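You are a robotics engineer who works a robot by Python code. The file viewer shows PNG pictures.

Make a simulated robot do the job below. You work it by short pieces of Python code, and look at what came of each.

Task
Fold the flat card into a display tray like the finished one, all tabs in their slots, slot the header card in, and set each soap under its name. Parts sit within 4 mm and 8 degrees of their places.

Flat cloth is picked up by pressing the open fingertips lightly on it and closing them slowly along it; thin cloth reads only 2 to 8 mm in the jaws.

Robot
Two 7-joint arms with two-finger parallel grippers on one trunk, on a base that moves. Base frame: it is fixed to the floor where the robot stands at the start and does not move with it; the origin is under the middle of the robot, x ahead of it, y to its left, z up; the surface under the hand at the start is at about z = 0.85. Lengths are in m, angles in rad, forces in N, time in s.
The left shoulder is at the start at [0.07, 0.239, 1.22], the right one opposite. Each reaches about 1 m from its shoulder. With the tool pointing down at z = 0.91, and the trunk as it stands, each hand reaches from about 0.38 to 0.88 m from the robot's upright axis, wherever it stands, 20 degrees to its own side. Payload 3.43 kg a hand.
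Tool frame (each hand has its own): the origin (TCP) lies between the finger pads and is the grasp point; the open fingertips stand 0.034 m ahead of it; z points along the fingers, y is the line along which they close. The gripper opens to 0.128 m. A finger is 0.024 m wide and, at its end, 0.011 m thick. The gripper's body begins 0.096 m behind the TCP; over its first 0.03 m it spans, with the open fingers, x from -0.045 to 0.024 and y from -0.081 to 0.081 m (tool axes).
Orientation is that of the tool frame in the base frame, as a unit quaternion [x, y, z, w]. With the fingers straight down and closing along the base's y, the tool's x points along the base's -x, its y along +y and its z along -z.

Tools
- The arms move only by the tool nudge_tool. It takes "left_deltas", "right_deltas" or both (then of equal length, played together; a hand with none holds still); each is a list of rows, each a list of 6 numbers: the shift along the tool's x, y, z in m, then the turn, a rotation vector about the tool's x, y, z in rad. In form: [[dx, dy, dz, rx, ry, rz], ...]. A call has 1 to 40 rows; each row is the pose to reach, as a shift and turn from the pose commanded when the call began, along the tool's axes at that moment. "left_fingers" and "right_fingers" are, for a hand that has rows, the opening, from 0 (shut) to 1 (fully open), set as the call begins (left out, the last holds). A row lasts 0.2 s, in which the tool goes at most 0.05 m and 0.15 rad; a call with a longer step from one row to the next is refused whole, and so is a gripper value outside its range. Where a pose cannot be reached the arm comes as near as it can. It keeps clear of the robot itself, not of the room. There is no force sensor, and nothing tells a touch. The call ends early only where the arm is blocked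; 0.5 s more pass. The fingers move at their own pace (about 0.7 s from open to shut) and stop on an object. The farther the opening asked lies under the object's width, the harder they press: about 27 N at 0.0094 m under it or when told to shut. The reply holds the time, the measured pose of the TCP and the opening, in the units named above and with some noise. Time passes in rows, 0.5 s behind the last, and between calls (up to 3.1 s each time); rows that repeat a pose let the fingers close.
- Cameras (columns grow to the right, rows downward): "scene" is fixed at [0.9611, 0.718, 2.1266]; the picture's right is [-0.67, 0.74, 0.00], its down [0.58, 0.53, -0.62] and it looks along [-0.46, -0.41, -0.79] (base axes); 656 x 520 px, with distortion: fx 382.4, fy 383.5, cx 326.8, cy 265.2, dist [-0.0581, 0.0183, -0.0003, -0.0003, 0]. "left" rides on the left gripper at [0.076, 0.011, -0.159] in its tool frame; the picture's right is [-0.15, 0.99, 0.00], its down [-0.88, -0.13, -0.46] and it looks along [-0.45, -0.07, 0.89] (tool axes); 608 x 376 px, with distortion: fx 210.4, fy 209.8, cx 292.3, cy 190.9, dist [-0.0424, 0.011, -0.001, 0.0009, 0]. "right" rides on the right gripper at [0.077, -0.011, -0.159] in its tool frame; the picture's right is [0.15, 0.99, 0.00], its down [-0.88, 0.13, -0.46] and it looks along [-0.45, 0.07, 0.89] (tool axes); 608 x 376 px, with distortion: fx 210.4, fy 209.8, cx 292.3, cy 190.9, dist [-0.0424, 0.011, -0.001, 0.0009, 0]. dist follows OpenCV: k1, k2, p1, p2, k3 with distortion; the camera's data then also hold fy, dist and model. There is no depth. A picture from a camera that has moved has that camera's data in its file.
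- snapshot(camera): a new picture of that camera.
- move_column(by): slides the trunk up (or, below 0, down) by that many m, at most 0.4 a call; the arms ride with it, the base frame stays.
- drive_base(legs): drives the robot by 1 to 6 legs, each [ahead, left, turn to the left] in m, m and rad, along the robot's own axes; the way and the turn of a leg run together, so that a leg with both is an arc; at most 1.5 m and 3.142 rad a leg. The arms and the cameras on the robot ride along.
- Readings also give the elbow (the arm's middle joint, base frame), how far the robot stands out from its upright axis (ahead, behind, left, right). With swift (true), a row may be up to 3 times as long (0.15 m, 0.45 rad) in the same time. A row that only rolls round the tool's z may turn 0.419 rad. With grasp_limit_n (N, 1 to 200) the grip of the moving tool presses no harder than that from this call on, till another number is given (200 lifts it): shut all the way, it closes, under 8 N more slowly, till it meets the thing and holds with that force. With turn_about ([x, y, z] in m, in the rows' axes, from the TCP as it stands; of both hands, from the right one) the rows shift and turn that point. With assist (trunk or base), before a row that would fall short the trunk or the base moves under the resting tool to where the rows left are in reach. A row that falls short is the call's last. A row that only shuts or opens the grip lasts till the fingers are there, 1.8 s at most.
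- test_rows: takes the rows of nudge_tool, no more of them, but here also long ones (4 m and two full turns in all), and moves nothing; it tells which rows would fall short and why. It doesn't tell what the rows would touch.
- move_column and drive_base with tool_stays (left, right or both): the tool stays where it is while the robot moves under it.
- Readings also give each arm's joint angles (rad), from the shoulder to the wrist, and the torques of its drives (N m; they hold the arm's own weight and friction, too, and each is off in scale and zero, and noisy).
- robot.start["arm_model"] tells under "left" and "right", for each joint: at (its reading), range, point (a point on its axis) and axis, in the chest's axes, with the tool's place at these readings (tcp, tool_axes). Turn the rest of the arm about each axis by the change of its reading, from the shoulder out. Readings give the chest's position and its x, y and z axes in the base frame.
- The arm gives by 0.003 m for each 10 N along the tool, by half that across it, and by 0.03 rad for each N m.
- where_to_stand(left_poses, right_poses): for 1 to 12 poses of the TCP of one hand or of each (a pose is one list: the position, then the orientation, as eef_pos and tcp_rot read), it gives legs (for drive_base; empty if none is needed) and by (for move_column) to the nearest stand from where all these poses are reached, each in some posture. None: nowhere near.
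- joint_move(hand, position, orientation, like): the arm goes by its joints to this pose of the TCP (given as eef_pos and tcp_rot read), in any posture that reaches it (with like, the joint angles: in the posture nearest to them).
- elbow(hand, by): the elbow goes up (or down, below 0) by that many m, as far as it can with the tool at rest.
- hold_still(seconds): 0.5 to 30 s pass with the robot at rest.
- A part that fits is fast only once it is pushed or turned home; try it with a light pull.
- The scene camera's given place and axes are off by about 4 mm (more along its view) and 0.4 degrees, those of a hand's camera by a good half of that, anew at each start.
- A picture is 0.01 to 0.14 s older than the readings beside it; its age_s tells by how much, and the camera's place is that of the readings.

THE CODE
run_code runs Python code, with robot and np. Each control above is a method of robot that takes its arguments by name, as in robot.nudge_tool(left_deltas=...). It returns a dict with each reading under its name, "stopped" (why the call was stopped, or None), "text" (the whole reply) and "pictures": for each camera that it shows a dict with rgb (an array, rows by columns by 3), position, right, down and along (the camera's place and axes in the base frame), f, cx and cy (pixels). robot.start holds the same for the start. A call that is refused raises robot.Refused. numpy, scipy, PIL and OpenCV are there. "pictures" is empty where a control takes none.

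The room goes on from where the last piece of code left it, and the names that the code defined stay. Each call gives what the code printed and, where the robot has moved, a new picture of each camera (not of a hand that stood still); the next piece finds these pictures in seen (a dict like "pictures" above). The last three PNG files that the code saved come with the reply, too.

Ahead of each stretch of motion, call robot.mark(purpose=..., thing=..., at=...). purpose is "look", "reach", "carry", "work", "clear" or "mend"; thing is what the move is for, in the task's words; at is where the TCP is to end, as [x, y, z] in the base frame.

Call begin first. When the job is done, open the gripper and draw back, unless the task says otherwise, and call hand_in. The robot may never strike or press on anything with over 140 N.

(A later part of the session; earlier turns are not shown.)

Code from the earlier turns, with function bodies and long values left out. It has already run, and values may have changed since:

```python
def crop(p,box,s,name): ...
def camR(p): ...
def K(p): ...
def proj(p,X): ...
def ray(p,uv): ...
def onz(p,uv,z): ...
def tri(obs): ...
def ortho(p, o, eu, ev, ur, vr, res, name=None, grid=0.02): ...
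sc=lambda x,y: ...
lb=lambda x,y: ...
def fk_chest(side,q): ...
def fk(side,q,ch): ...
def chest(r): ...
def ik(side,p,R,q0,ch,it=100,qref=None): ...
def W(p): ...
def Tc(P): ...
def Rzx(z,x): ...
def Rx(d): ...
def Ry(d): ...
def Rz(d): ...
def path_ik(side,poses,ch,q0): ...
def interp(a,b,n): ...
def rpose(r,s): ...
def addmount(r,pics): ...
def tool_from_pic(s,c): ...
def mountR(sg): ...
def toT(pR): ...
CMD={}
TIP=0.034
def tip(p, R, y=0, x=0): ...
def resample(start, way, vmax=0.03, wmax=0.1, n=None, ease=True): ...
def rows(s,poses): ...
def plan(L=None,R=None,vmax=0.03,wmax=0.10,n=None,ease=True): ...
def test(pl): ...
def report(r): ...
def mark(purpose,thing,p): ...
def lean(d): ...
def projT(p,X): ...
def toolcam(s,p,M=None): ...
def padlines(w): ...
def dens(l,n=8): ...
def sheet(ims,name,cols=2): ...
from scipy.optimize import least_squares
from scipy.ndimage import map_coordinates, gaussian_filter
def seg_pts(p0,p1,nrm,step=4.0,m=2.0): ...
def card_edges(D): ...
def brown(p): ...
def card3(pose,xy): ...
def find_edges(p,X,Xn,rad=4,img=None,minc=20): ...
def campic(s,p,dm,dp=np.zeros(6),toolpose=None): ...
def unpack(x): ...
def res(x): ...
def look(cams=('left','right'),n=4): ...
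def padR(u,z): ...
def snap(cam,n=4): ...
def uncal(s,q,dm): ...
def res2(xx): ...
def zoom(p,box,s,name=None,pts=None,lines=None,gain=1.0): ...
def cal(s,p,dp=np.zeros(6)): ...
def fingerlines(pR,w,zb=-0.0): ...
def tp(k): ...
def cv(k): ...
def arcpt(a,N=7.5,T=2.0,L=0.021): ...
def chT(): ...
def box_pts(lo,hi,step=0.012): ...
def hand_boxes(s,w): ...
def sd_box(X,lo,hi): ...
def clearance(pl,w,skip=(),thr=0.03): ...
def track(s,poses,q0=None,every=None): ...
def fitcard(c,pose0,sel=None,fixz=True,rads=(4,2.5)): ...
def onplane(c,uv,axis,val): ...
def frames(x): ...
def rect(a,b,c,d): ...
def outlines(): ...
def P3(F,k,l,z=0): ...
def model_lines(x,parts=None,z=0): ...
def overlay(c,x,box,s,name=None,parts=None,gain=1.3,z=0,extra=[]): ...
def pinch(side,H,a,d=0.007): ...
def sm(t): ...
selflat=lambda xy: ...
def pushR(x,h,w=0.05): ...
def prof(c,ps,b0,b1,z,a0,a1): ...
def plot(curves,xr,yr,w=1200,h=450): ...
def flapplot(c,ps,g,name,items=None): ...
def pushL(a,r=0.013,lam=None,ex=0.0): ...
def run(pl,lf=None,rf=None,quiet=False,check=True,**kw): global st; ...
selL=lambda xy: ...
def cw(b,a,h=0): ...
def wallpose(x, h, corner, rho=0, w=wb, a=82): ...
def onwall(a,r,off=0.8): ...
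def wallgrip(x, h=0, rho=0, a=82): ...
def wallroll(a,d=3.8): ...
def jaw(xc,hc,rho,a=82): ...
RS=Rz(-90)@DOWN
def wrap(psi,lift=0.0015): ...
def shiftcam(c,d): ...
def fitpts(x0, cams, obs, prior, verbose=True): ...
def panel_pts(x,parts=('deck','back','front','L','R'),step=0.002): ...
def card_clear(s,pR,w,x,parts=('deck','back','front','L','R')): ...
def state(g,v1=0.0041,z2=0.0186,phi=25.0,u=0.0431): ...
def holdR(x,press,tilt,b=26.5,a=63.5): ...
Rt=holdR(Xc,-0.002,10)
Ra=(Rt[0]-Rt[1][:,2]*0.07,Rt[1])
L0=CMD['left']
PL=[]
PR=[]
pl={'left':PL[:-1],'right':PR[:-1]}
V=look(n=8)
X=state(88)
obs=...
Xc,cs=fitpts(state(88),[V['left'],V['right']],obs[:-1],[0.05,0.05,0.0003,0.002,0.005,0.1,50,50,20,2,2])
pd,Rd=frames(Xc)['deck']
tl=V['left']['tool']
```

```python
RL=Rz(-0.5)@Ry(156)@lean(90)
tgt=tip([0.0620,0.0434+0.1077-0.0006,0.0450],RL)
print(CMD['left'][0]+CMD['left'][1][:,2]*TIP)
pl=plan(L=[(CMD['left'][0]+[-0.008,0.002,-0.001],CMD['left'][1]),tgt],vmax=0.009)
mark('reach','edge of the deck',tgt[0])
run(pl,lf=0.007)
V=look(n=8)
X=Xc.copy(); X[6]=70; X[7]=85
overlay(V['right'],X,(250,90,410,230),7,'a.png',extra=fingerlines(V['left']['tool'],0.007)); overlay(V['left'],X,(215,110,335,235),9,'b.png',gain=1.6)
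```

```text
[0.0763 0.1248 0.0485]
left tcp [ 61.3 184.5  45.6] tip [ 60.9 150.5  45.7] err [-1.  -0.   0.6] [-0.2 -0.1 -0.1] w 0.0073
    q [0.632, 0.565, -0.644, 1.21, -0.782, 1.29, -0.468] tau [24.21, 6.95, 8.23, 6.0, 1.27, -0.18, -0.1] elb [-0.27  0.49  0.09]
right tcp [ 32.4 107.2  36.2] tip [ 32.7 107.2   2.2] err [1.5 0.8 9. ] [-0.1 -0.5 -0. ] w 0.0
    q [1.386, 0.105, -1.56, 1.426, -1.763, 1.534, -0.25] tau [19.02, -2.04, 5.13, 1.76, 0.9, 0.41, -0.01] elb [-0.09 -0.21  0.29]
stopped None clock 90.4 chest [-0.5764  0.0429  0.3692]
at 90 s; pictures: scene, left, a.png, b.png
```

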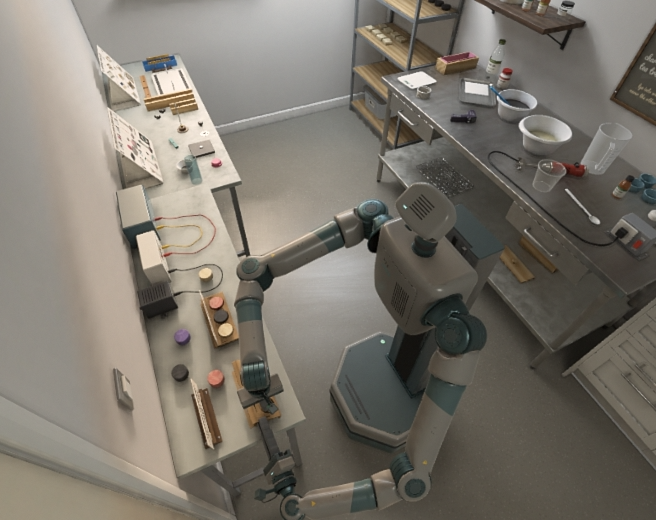

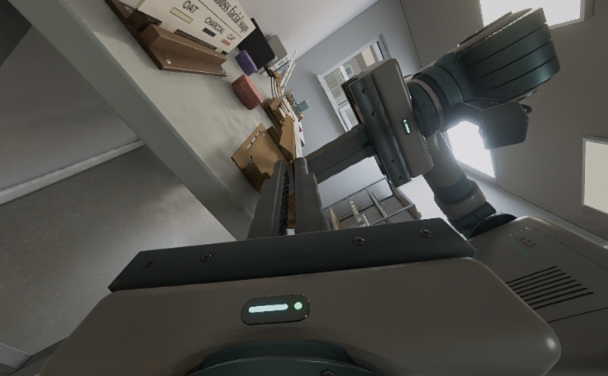

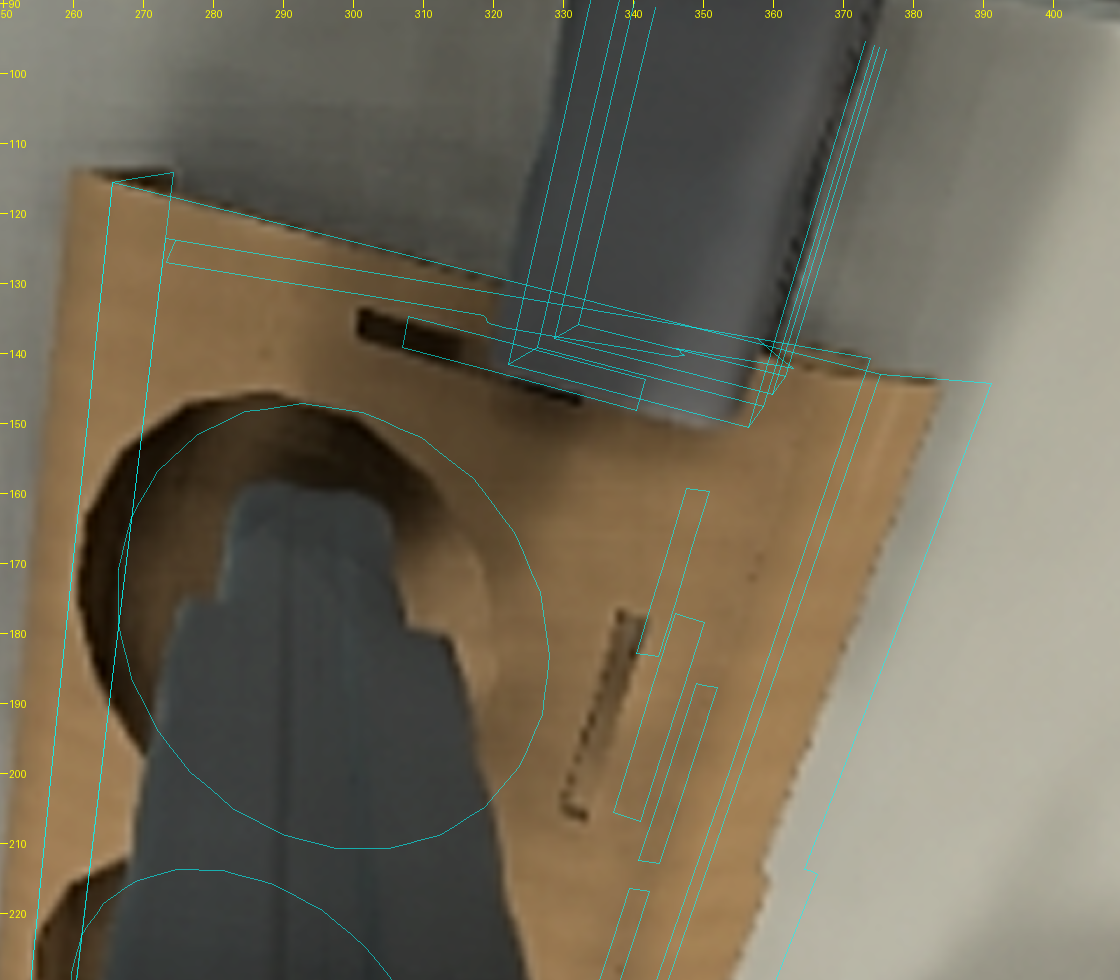

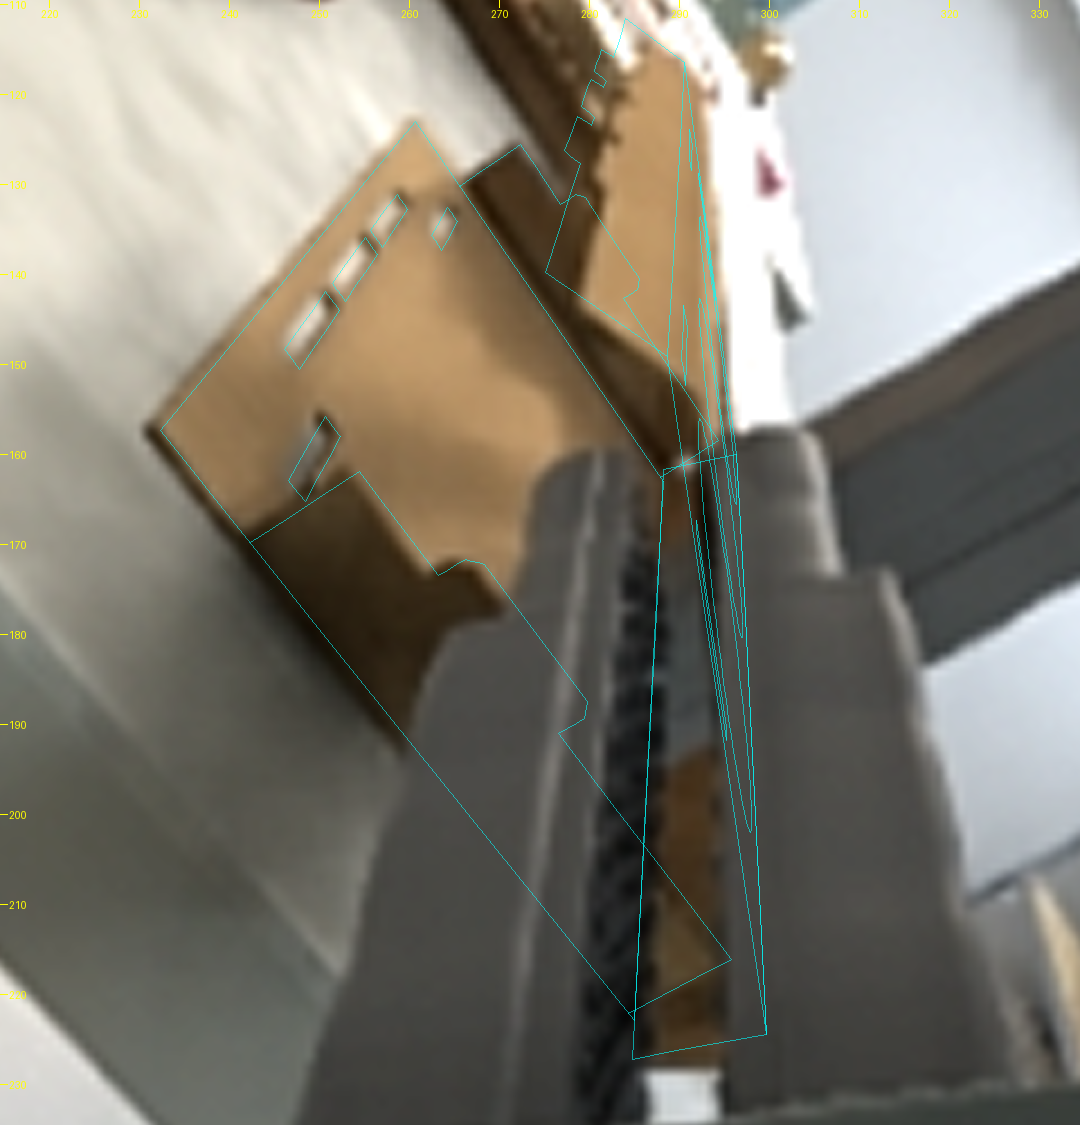

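```python
obs=[(0,'base',(95.8,104.9),0.8,(231.4,157)),(0,'base',(95.8,-104.9),0.8,(260.6,122.6)),(0,'base',(79.8,105.7),0,(241.3,169)),(0,'R',(79.8,-15.9),0,(272.4,125.4)),(0,'L',(79.8,15.9),0,(253.4,161.3)),
(0,'base',(88.1,0),0.8,(253.6,139)),(0,'base',(77.9,70),0.8,(249,160)),(0,'back',(-15.3,113.2),0,(278.6,143.6)),(0,'back',(-15.3,-113.2),0,(286,113.2)),
(1,'deck',(0,113.2),-0.8,(259.8,113.8)),(1,'front',(0,113.2),0,(273.8,114.2)),(1,'deck',(-39,105.1),-0.8,(300.5,135.6)),(1,'deck',(-77.6,57),-0.8,(331.4,206.3)),(1,'deck',(-77.6,83),-0.8,(340,177)),(1,'back',(-15.3,113.2),0,(384.3,143.4))]
Xc,cs=fitpts(X,[V['left'],V['right']],obs,[0.05,0.05,0.0003,0.002,0.005,0.1,50,50,20,2,2])
pd,Rd=frames(Xc)['deck']; tl=V['left']['tool']
print('deck',pd,'finger tip in deck frame',Rd.T@(tl[0]+tl[1][:,2]*TIP-pd), 'cmd',Rd.T@(CMD['left'][0]+CMD['left'][1][:,2]*TIP-pd),'tool z in deck',Rd.T@tl[1][:,2])
sheet([zoom(V['right'],(290,115,390,175),12,gain=2.0),overlay(cs[1],Xc,(290,115,390,175),12,gain=2.0,parts=['deck','back'],extra=fingerlines(CMD['left'],0.0073)[:5])],'a.png',1)
print(card_clear('right',V['right']['tool'],0,Xc))
```

```text
x [ 0.0052  0.0437  0.0011 -0.0006  0.0033 -0.0166 53.7445 98.9219 46.3905 90.0745 87.849 ] 
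sd [0.0009 0.0009 0.0003 0.0018 0.0046 0.0029 1.67   1.7931 2.4065 1.9159 1.9939] 
res [ 0.4 -0.4 -0.   0.1 -0.3  0.7 -0.5  0.  -0.1  0.2  0.2 -0.2  0.2 -0.3  0.2 -0.2 -0.   0.4 -0.1  0.3  0.2 -0.3 -0.2 -0.   0.3 -0.4  0.2  0.1 -0.1  0.2]
deck [-0.0051  0.0439  0.0153] finger tip in deck frame [-0.0713  0.1076  0.0029] cmd [-0.0717  0.1077  0.0033] tool z in deck [-0.0059 -1.      0.0007]
{'tip1': 6.7, 'fin1': 0.6, 'tip-1': 10.6, 'fin-1': 12.1}
at 90 s; pictures: a.png
```

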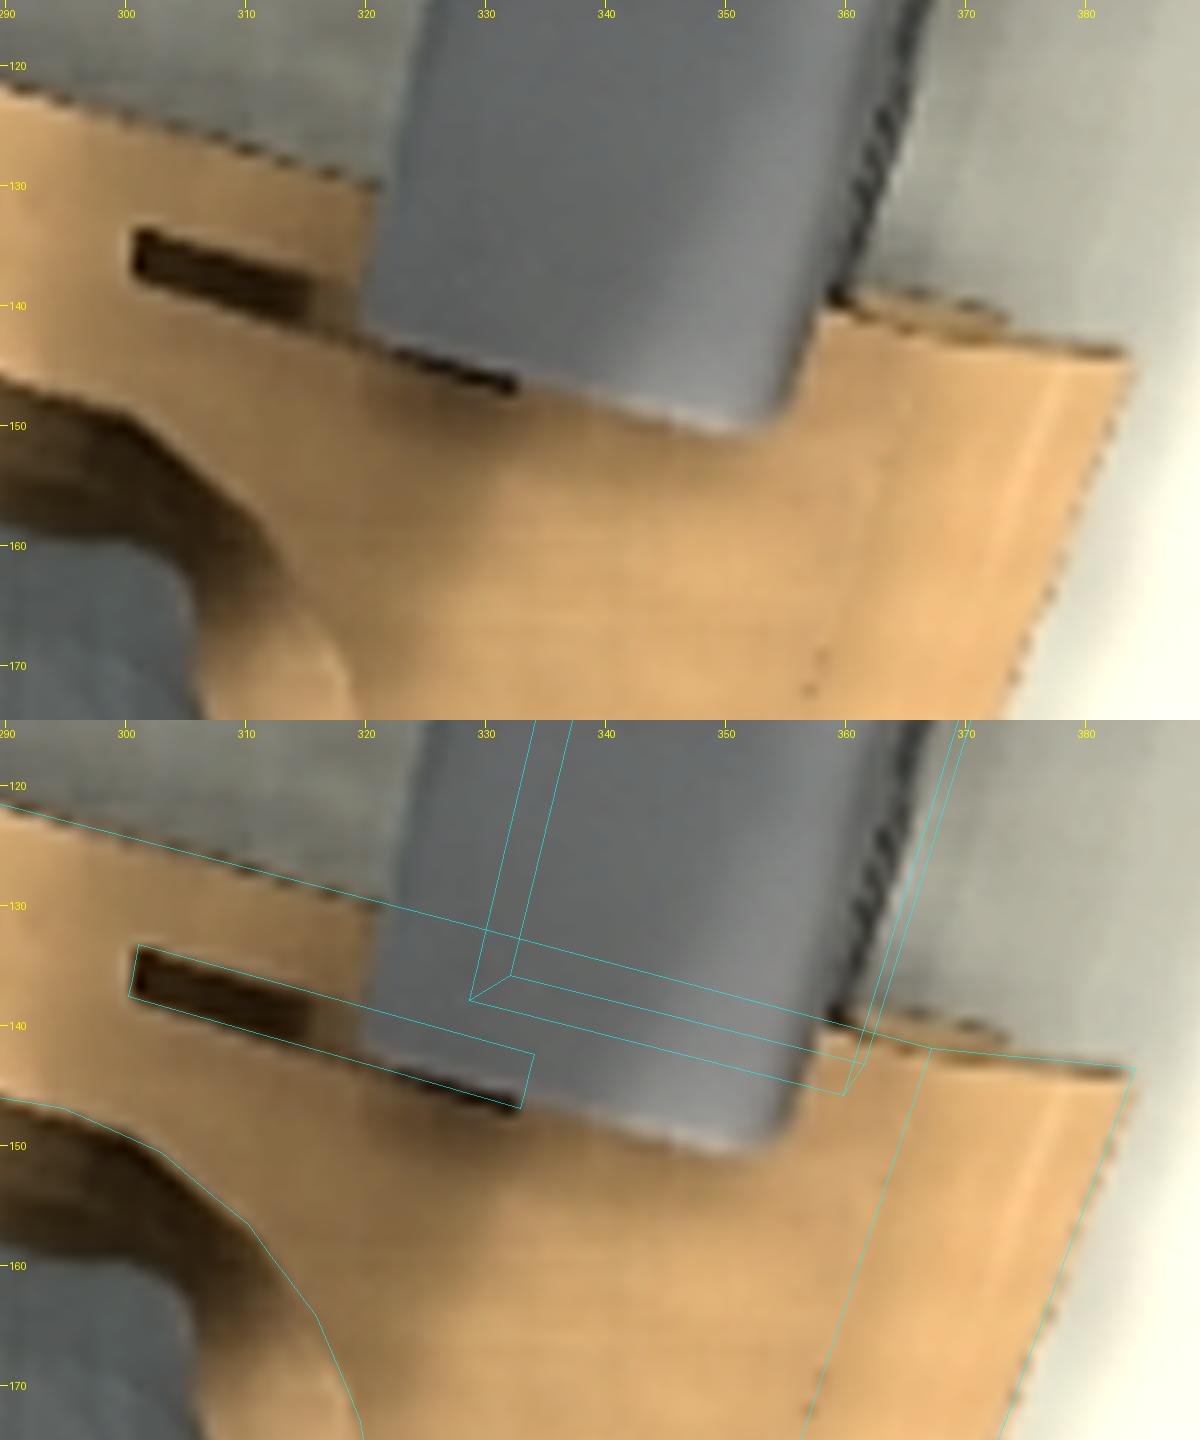

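```python
run({'left':[CMD['left']]},lf=0.0,quiet=True)
XB=np.array([0.0052,0.0437,0.0011,0,0,-0.0166])
def lid(t1,phi,pre=0.0,dz=0.0):
    x=np.r_[XB,t1,180-phi-t1,47,90,88]; p,R=frames(x)['deck']
    Rt=Rz(-0.5)@Ry(180-phi)@lean(90)
    return tip(p+R@[-0.0715,0.1077,0]+[pre,0,dz-0.0003],Rt),x
way=[lid(60,23,0.001)[0],lid(72,20,0.003)[0],lid(83,16,0.004)[0],lid(90,12,0.0045)[0],lid(90,8.5,0.0045)[0]]
pl=plan(L=way,vmax=0.005,wmax=0.05); print(len(pl['left']))
mark('work','deck of the card (side tabs into their slots)',way[-1][0])
run(pl)
V=look(n=10)
X=lid(90,8.5)[1]
sheet([zoom(V['right'],(260,100,390,175),9,gain=2.0),overlay(V['right'],X,(260,100,390,175),9,gain=2.0)],'a.png',1)
sheet([zoom(V['left'],(245,105,315,225),8,gain=1.6),overlay(V['left'],X,(245,105,315,225),8,gain=1.6)],'b.png')
```

```text
9
left tcp [ 79.6 183.6  28.9] tip [ 78.8 149.6  28.9] err [-2.9 -0.6  0. ] [-0.1 -0.3 -0.9] w 0.001
    q [0.696, 0.529, -0.707, 1.061, -0.749, 1.344, -0.274] tau [30.52, 7.19, 10.46, 5.43, 2.15, -2.32, -0.02] elb [-0.25  0.48  0.09]
right tcp [ 32.8 107.4  36.2] tip [ 33.1 107.4   2.2] err [1.8 0.9 9. ] [-0.1 -0.5 -0.3] w 0.0
    q [1.386, 0.105, -1.56, 1.426, -1.765, 1.532, -0.246] tau [19.71, -1.96, 4.45, 3.33, 1.55, 0.62, -0.21] elb [-0.09 -0.21  0.29]
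stopped None clock 93.2 chest [-0.5752  0.0428  0.3699]
at 93 s; pictures: scene, left, a.png, b.png
```

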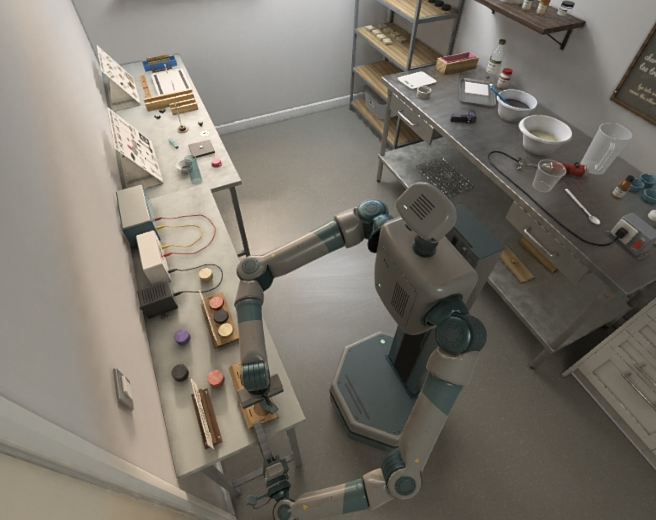

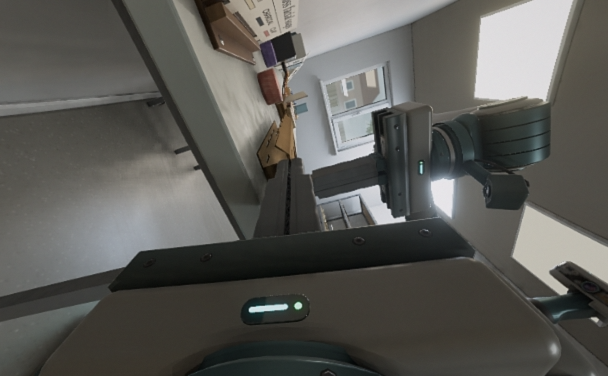

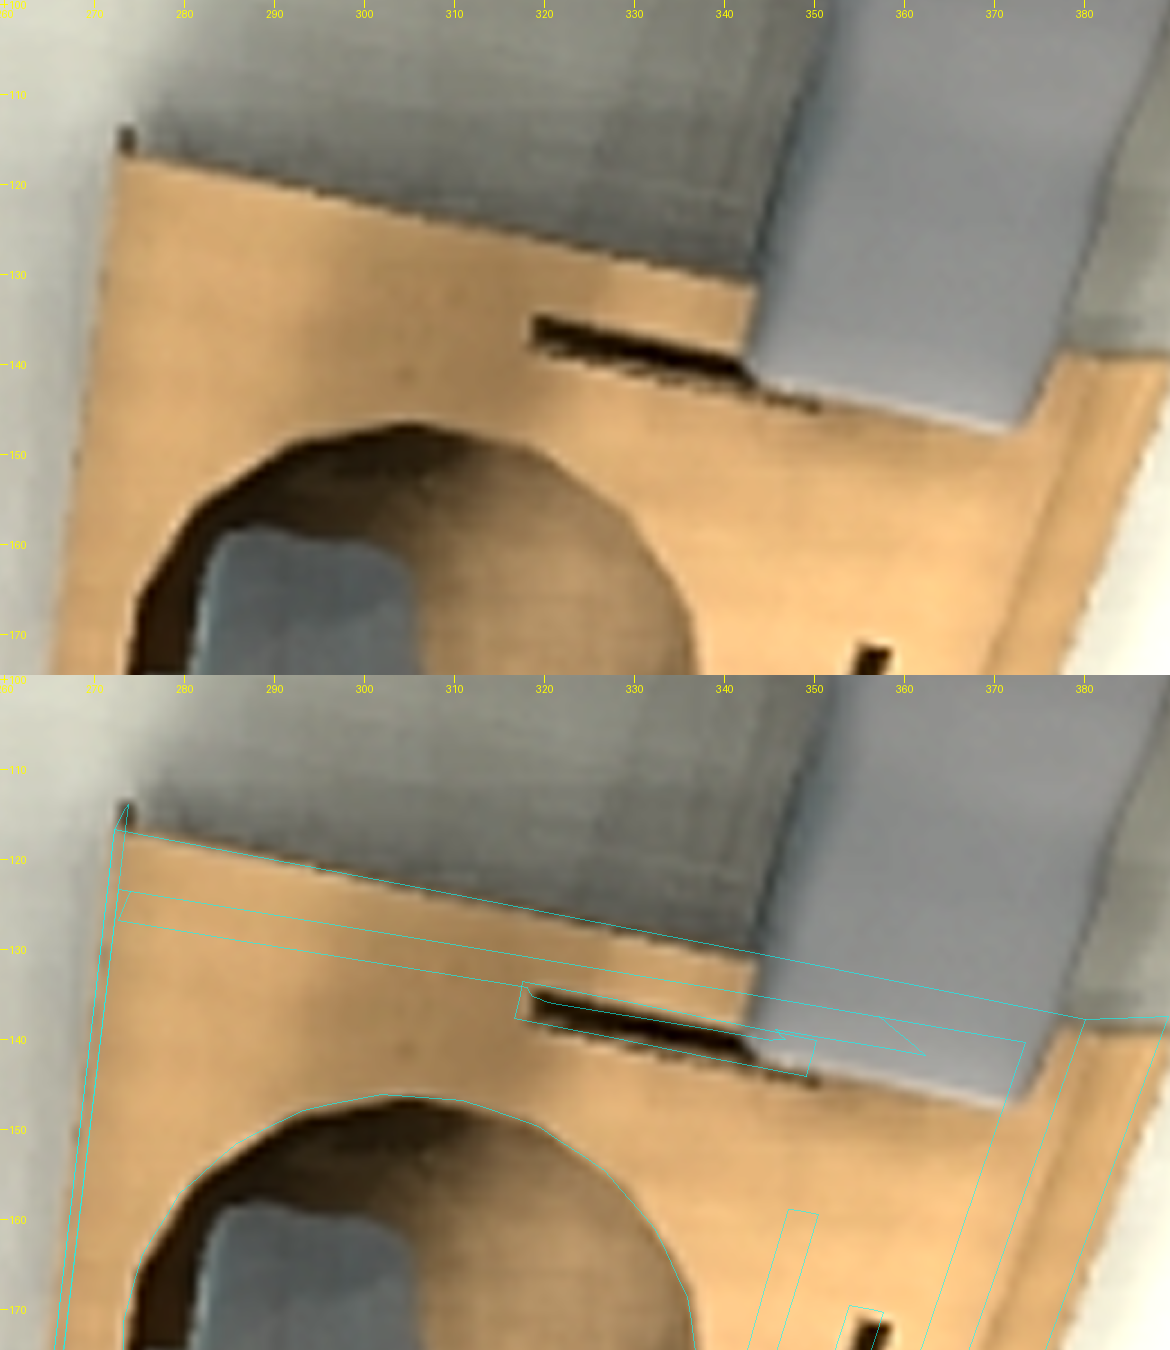

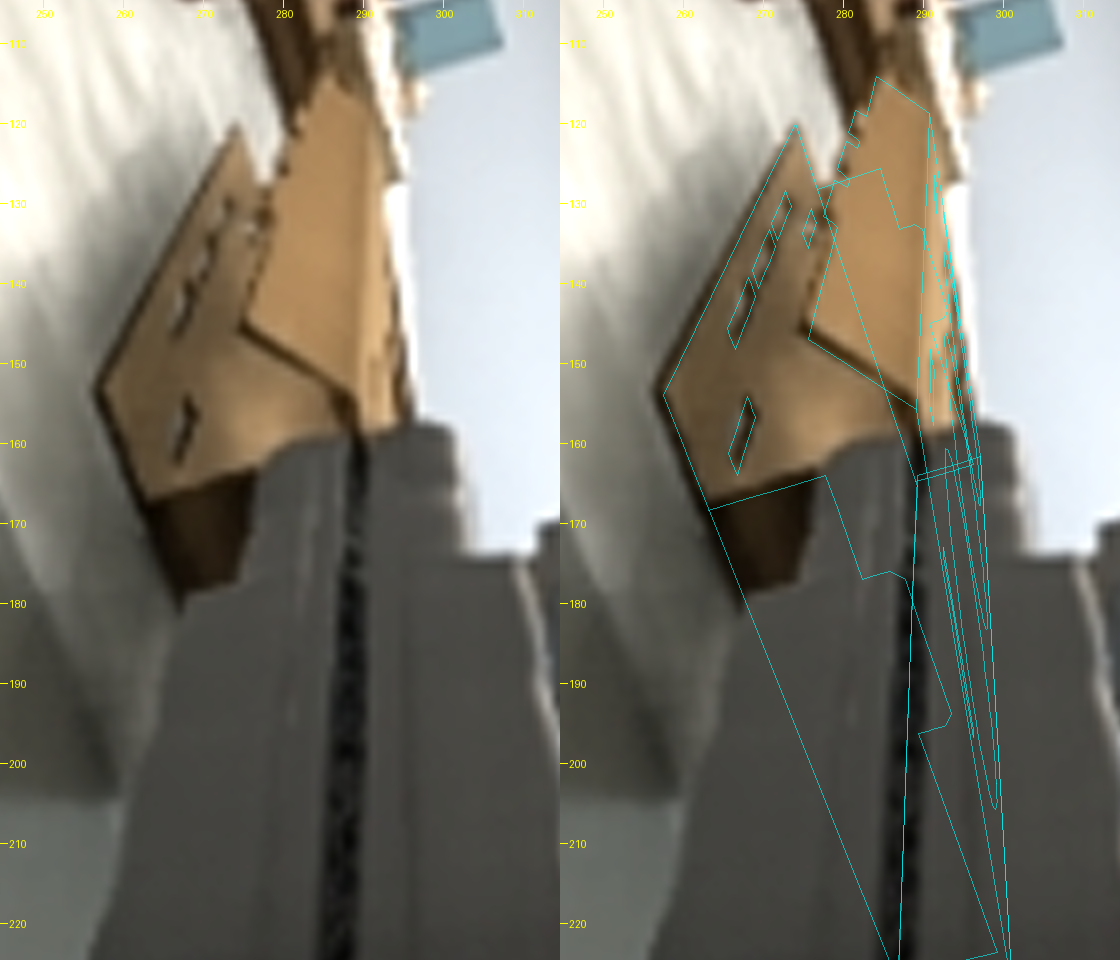

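```python
way=[lid(90,5,0.0042)[0],lid(90,0.6,0.004)[0]]
pl=plan(L=way,vmax=0.003,wmax=0.04); print(len(pl['left']))
run(pl)
V=look(n=10)
X=lid(90,0.6)[1]
sheet([zoom(V['right'],(260,100,390,175),9,gain=2.0),overlay(V['right'],X,(260,100,390,175),9,gain=2.0)],'a.png',1)
sheet([zoom(V['left'],(255,105,315,195),10,gain=1.6),overlay(V['left'],X,(255,105,315,195),10,gain=1.6)],'b.png')
Vs=snap('scene',8); zoom(Vs,(220,340,300,440),10,'c.png')
```

```text
6
left tcp [ 80.6 183.4  19.1] tip [ 79.8 149.4  19. ] err [-2.2 -0.8  0.1] [ 0.2 -0.2 -0.8] w 0.001
    q [0.705, 0.525, -0.735, 1.03, -0.731, 1.347, -0.168] tau [27.93, 7.16, 10.19, 5.99, 1.78, -1.53, -0.03] elb [-0.24  0.48  0.09]
right tcp [ 32.9 107.5  36.2] tip [ 33.2 107.4   2.2] err [2. 1. 9.] [-0.1 -0.5 -0.2] w 0.0
    q [1.386, 0.105, -1.56, 1.424, -1.765, 1.534, -0.248] tau [18.89, -2.5, 4.86, 2.34, 1.36, 0.56, -0.07] elb [-0.09 -0.21  0.29]
stopped None clock 94.8 chest [-0.5752  0.0426  0.3699]
at 95 s; pictures: scene, left, a.png, b.png, c.png
```

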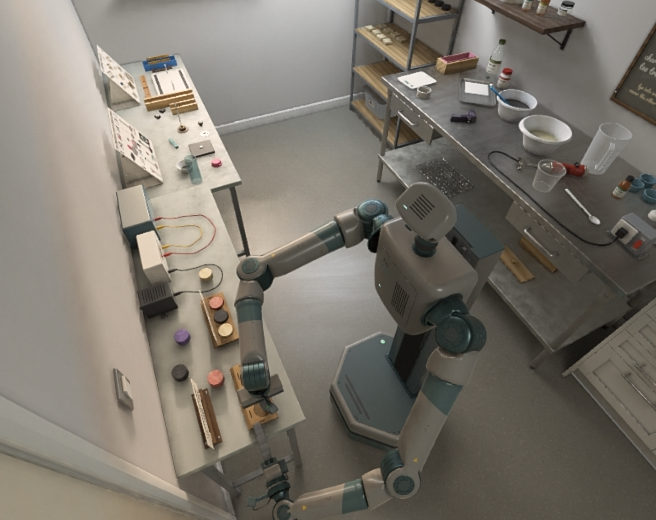

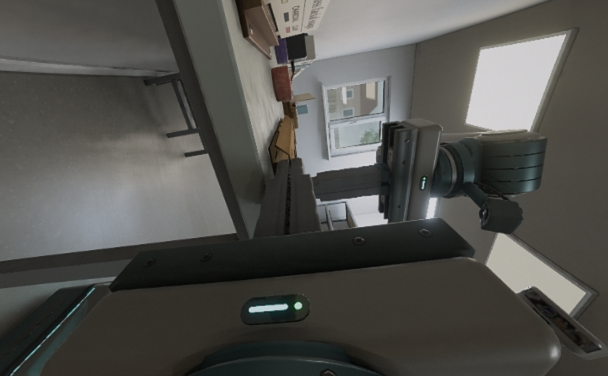

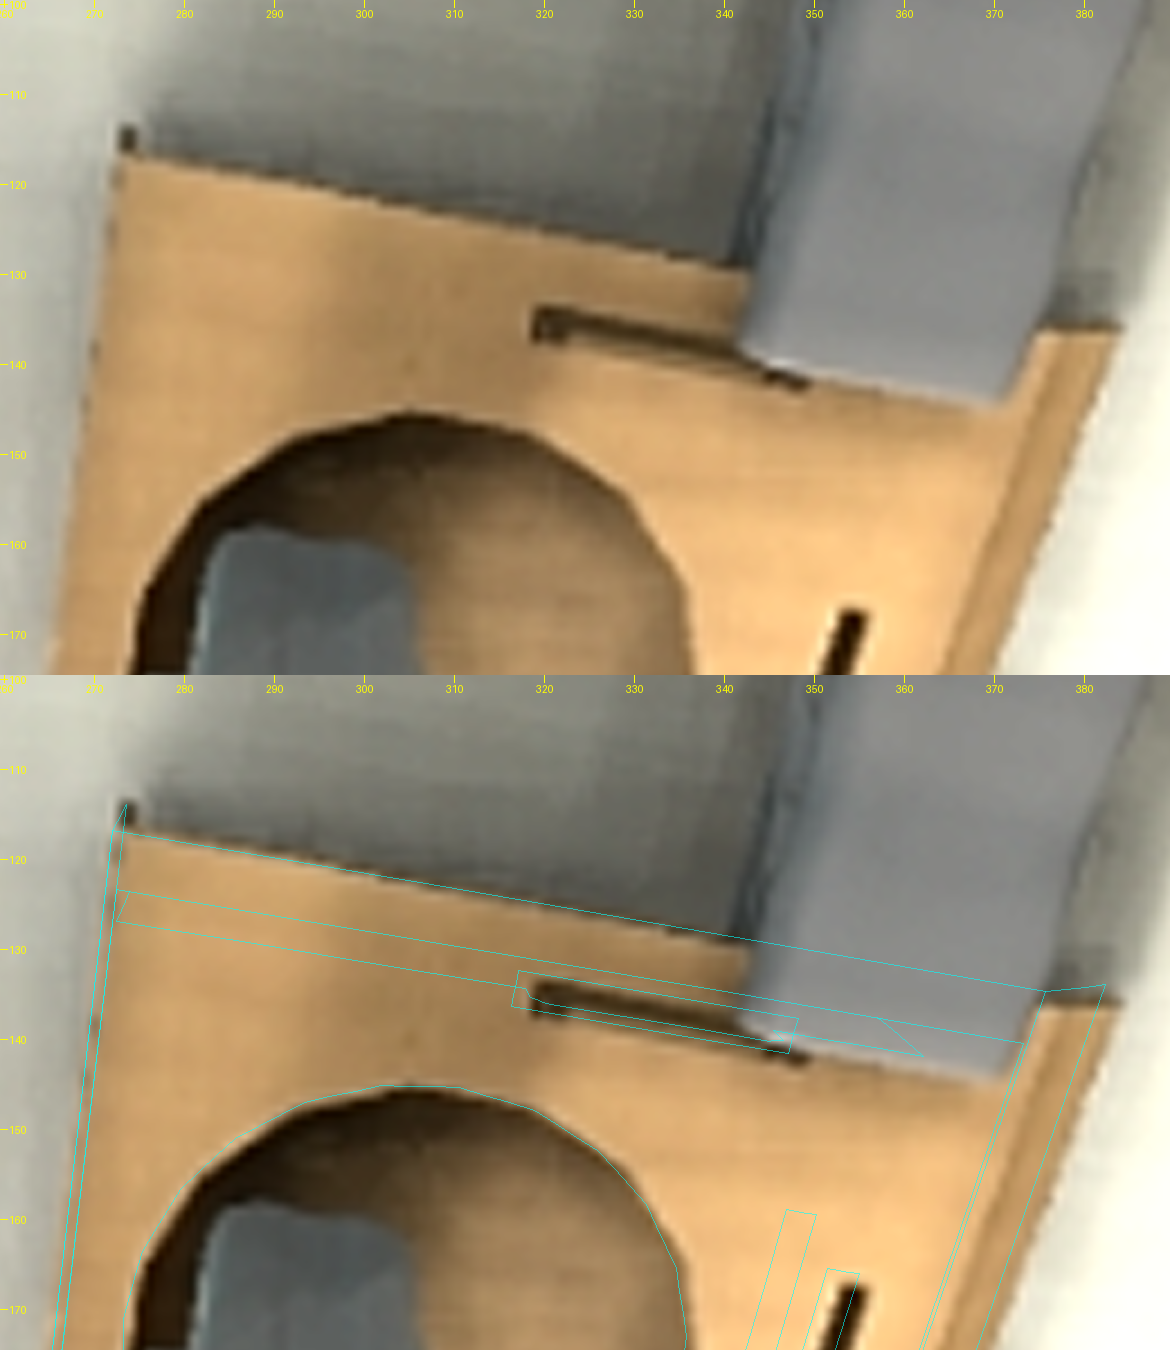

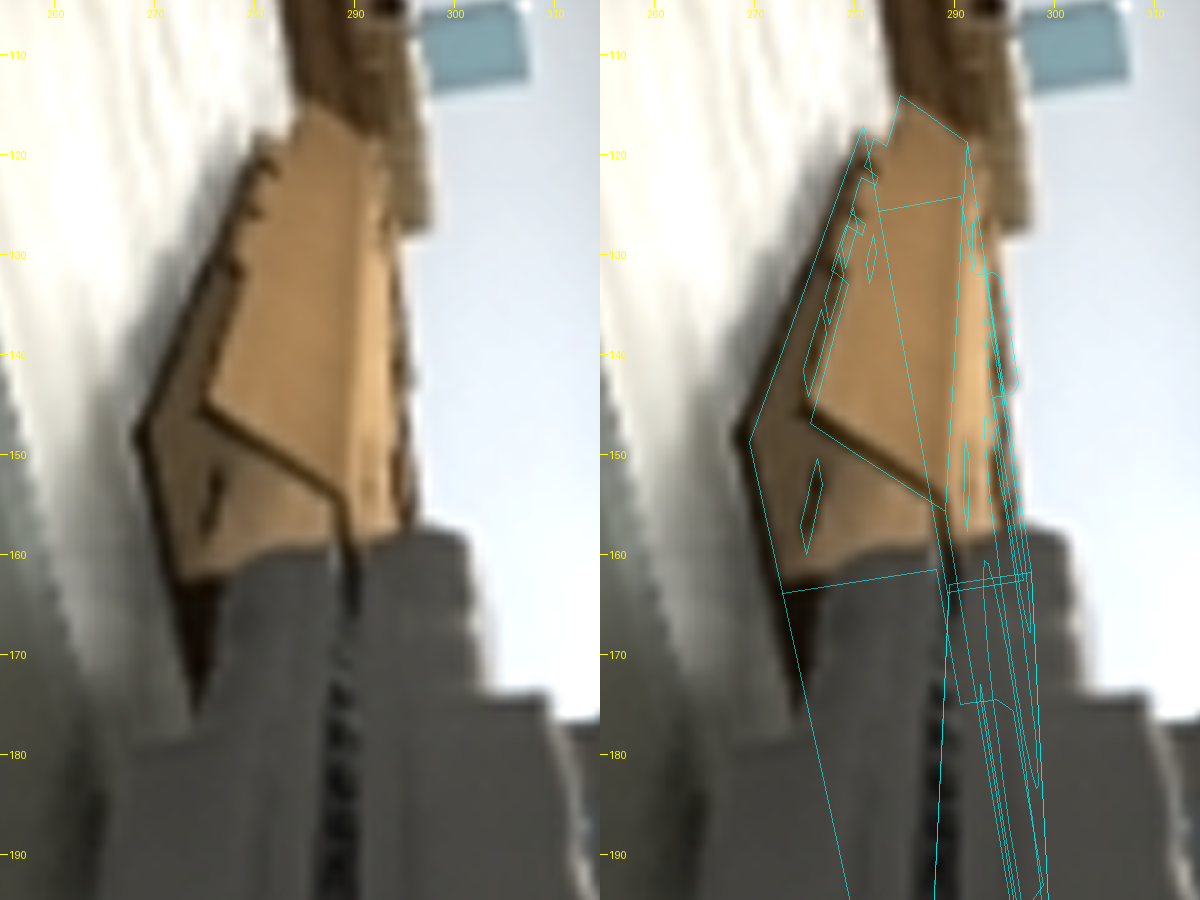

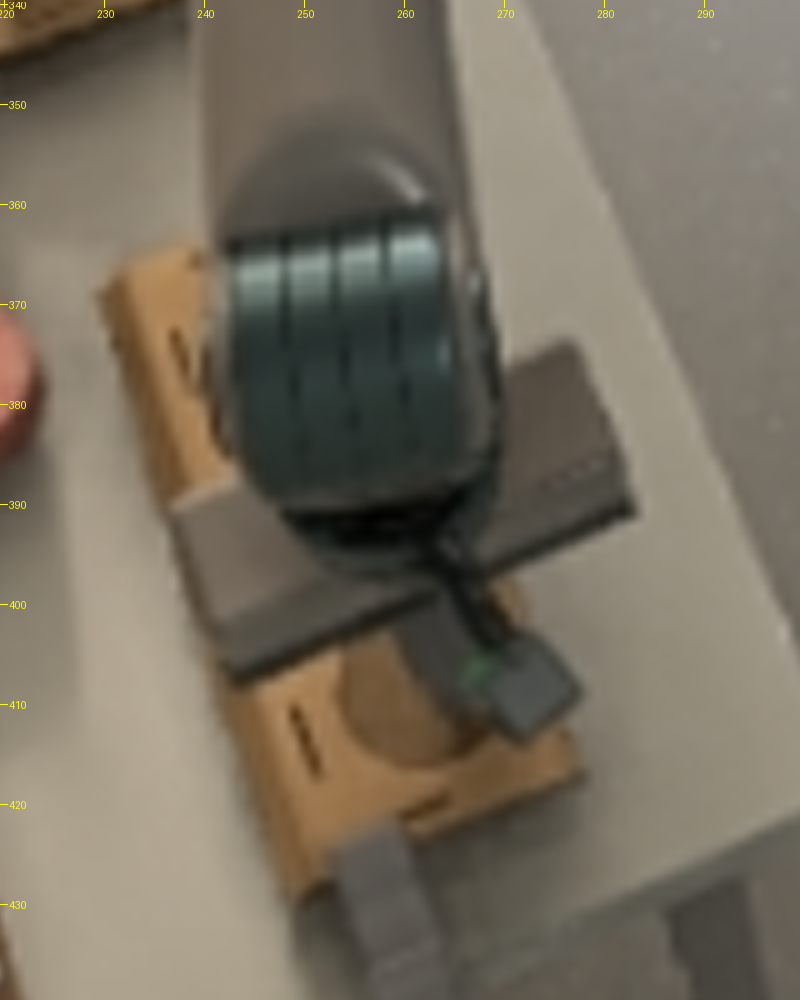

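```python
def tb(b,a,h,XB_=None):
    x=XB if XB_ is None else XB_
    return np.array([x[0],x[1],0])+Rz(np.degrees(x[5]))@np.array([b,a,h])/1000
p0,R0=CMD['right']
pl=plan(L=[lid(90,0.6,0.0005)[0]],R=[(p0+[0.001,0,0.03],R0),(p0+[0.004,-0.02,0.048],R0)],vmax=0.02)
mark('reach','back wall of the card',tip(tb(49.5,-66,7),RS)[0])
run(pl,quiet=True)
RSy=Rz(np.degrees(XB[5]))@RS
pl=plan(R=[tip(tb(49.5,-60,38),RSy),tip(tb(49.5,-66,27),RSy)],vmax=0.03)
run(pl,rf=0.108)
V=look(n=10)
X=lid(88,0.6)[1]
overlay(V['right'],X,(215,30,385,235),5.5,'a.png',gain=1.4,parts=['deck','back','R'])
sheet([zoom(V['left'],(255,105,315,195),10,gain=1.6),overlay(V['left'],X,(255,105,315,195),10,gain=1.6)],'b.png')
zoom(V['right'],(245,175,345,235),12,'c.png',gain=1.5)
```

```text
left tcp [ 78.9 183.8  19.2] tip [ 78.5 149.8  19.2] err [-0.4 -0.4  0.2] [ 0.1 -0.1 -0.1] w 0.001
    q [0.689, 0.534, -0.73, 1.056, -0.728, 1.326, -0.162] tau [25.23, 7.34, 7.92, 6.68, 1.21, -0.19, 0.01] elb [-0.25  0.48  0.09]
right tcp [ 53.6 -25.1  61.9] tip [ 53.6 -25.2  27.9] err [ 0.  -2.   0.9] [-0.2 -0.  -0.1] w 0.108
    q [1.419, 0.377, -1.527, 1.58, -1.717, 1.559, -0.356] tau [26.78, -1.51, 9.9, 0.29, -0.11, 0.09, -0.09] elb [-0.11 -0.33  0.31]
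stopped None clock 98.8 chest [-0.5754  0.0437  0.3696]
at 99 s; pictures: scene, right, a.png, b.png, c.png
```

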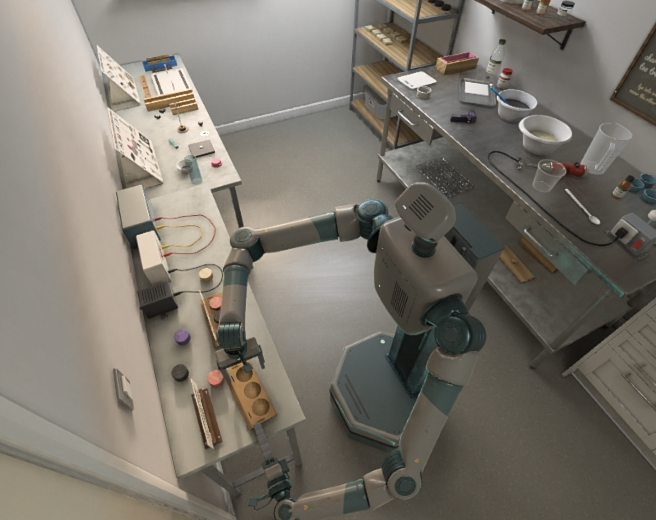

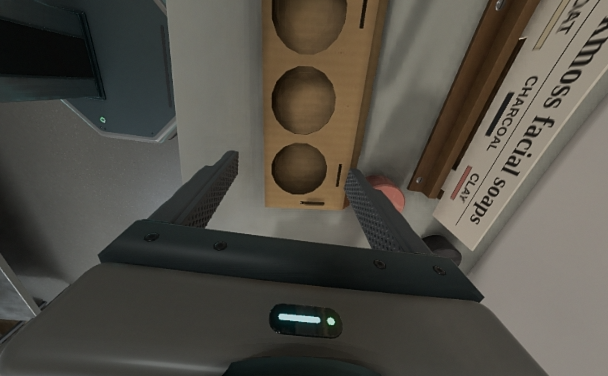

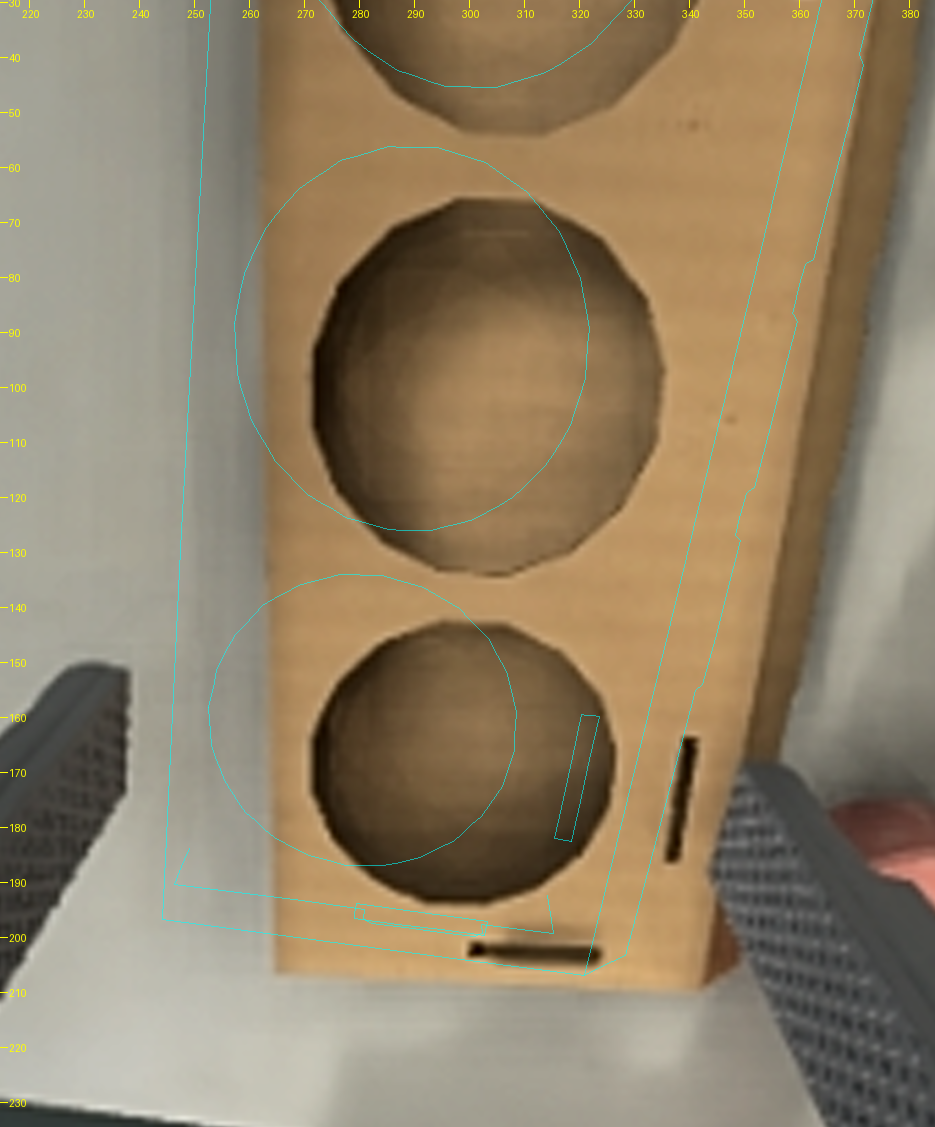

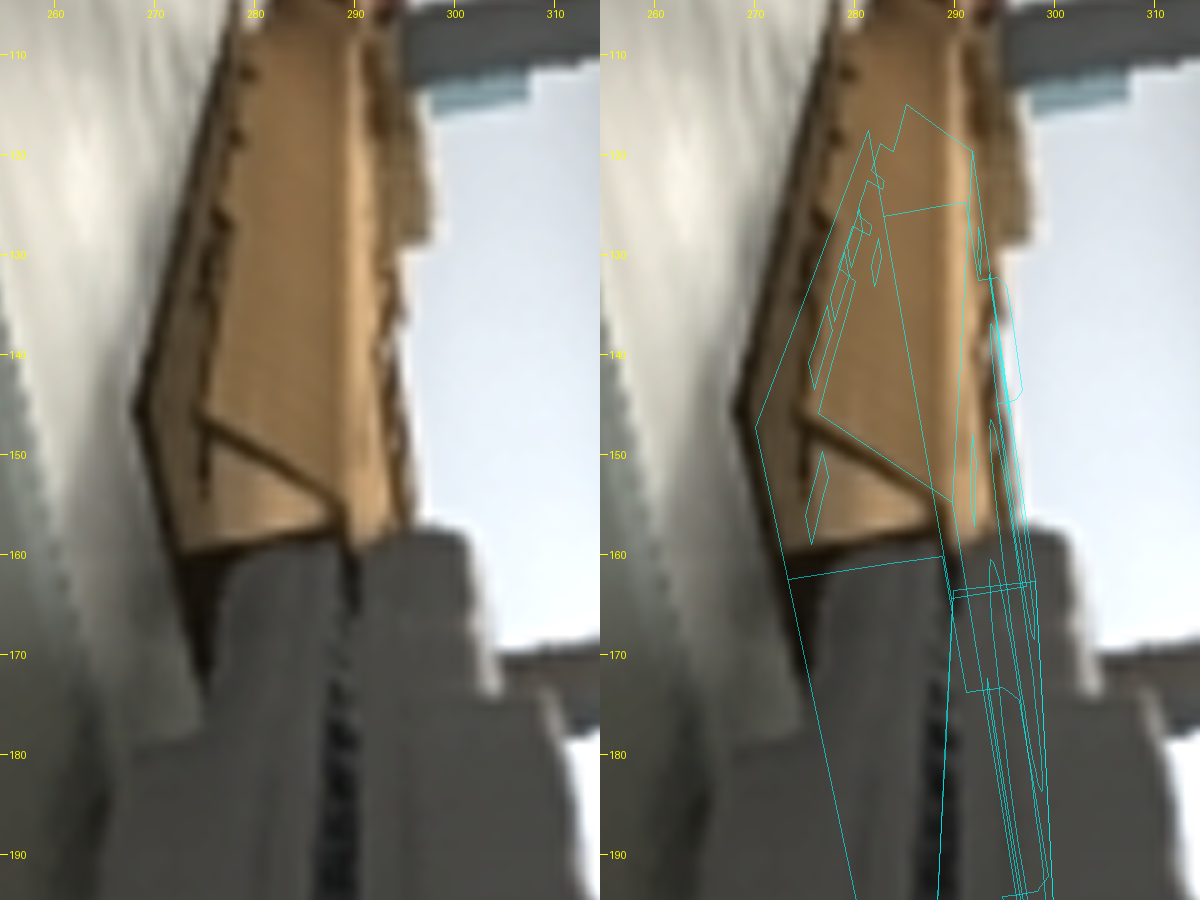

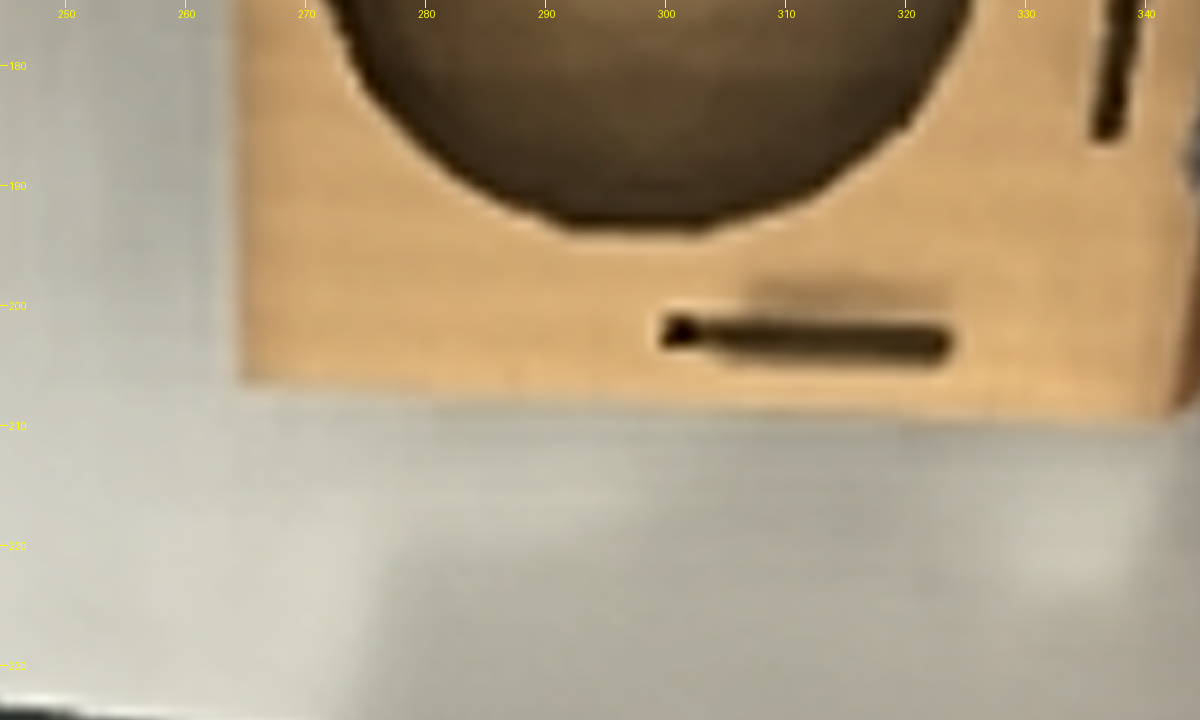

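```python
def deck_edges():
    E=[]
    for g in (1,-1): E+=seg_pts((-86,g*113.3),(-2,g*113.3),(0,g))
    E+=seg_pts((0.8,-112),(0.8,112),(1,0))
    n0=len(E)
    for k in (-1,0,1):
        for a in np.radians(np.arange(0,360,9)):
            n=np.array([np.cos(a),np.sin(a)]); E.append((np.array([-35.85,k*66.1])+28.9*n,-n))
    return np.array([e[0] for e in E]),np.array([e[1] for e in E]),n0
def edge_search(c,P,Pn,Pt,img,rad,minc):
    uv=projT(c,P); n=projT(c,Pn)-uv; t=projT(c,Pt)-uv; t/=np.linalg.norm(t,axis=1)[:,None]
    nn=np.c_[t[:,1],-t[:,0]]; nn*=np.sign((nn*n).sum(1))[:,None]; ss=np.arange(-rad,rad+0.01,0.25); out=[]
    for i in range(len(uv)):
        if not(6<uv[i,0]<img.shape[1]-6 and 6<uv[i,1]<img.shape[0]-6): continue
        q=uv[i]+ss[:,None]*nn[i]
        v=np.mean([map_coordinates(img,[q[:,1]+k*t[i,1],q[:,0]+k*t[i,0]],order=1) for k in(-0.7,0,0.7)],0)
        g=gaussian_filter(v,2); d=g[:-2]-g[2:]; j=np.argmax(d)
        if j<1 or j>len(d)-2 or v[:j+1].max()-v[j+1:].min()<minc: continue
        den=d[j-1]-2*d[j]+d[j+1]; s0=ss[j+1]+0.25*(0.5*(d[j-1]-d[j+1])/den if den<0 else 0)
        out.append((i,*(uv[i]+s0*nn[i]),*nn[i]))
    return np.array(out).reshape(-1,5)
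def deckP(z,xy):
    # z: v,u,z of deck crease (top surface), yaw, open angle (rad), roll
    R=Rz(np.degrees(z[3]))@Rx(np.degrees(z[5]))@Ry(180-np.degrees(z[4]))
    return z[:3]+np.c_[xy,np.zeros(len(xy))]/1000@R.T
def fitdeck(c,z0,rads=(6,3,2),sig=(1,1,0.002,1,0.03,0.003)):
    xy,nn,n0=deck_edges(); z=np.array(z0,float); z0=z.copy(); tt=np.c_[nn[:,1],-nn[:,0]]
    br=brown(c); lum=c['rgb'].astype(float).mean(2)
    for rad in rads:
        P,Pn,Pt=deckP(z,xy),deckP(z,xy+nn),deckP(z,xy+tt)
        e1=edge_search(c,P[:n0],Pn[:n0],Pt[:n0],br,rad,25); e2=edge_search(c,P[n0:],Pn[n0:],Pt[n0:],lum,rad,15); e2[:,0]+=n0
        e=np.vstack([e1,e2]); idx=e[:,0].astype(int)
        ok=map_coordinates(br,[e[:,2]-2*e[:,4],e[:,1]-2*e[:,3]],order=1)>35; e=e[ok]; idx=idx[ok]
        f=lambda x:np.r_[((projT(c,deckP(x,xy[idx]))-e[:,1:3])*e[:,3:5]).sum(1),(x-z0)/sig]
        o=least_squares(f,z,loss='soft_l1',f_scale=0.3,x_scale=[1,1,1,10,10,10]); z=o.x
    print('deck',len(e),(z[:3]*1000).round(1),np.degrees(z[3:]).round(2),np.median(np.abs(o.fun)).round(2)); return z
obs=[(0,'deck',(0,-113.2),-0.8,(264.5,206.6)),(0,'deck',(-88.3,-113.2),-0.8,(342,209.8)),(0,'deck',(-77.6,-70),-0.8,(338.3,175)),(0,'deck',(-35.8,0),-0.8,(303.5,101)),(0,'deck',(-35.8,-66),-0.8,(299,169))]
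X,cs=fitpts(lid(83,0.8)[1],[V['right']],obs,[0.05,0.05,0.0003,0.002,0.005,0.3,0.1,0.3,1,2,2],False); print(X)
pd=frames(X)['deck'][0]
zd=fitdeck(V['right'],[pd[0],pd[1],0.0194,X[5],0.012,0])
X[0:2]+=zd[:2]-pd[:2]; X[5]=zd[3]; XB=X[:6].copy()
overlay(V['right'],X,(215,30,425,245),5,'a.png',gain=1.4,parts=['deck','back','R'])
```

```text
[ 0.0203  0.0357  0.0012 -0.0005 -0.0004  0.0797 82.9984 96.1815 47.     90.     88.    ]
deck 167 [17.7 34.5 20.4] [4.9  0.64 0.06] 0.11
at 99 s; pictures: a.png
```

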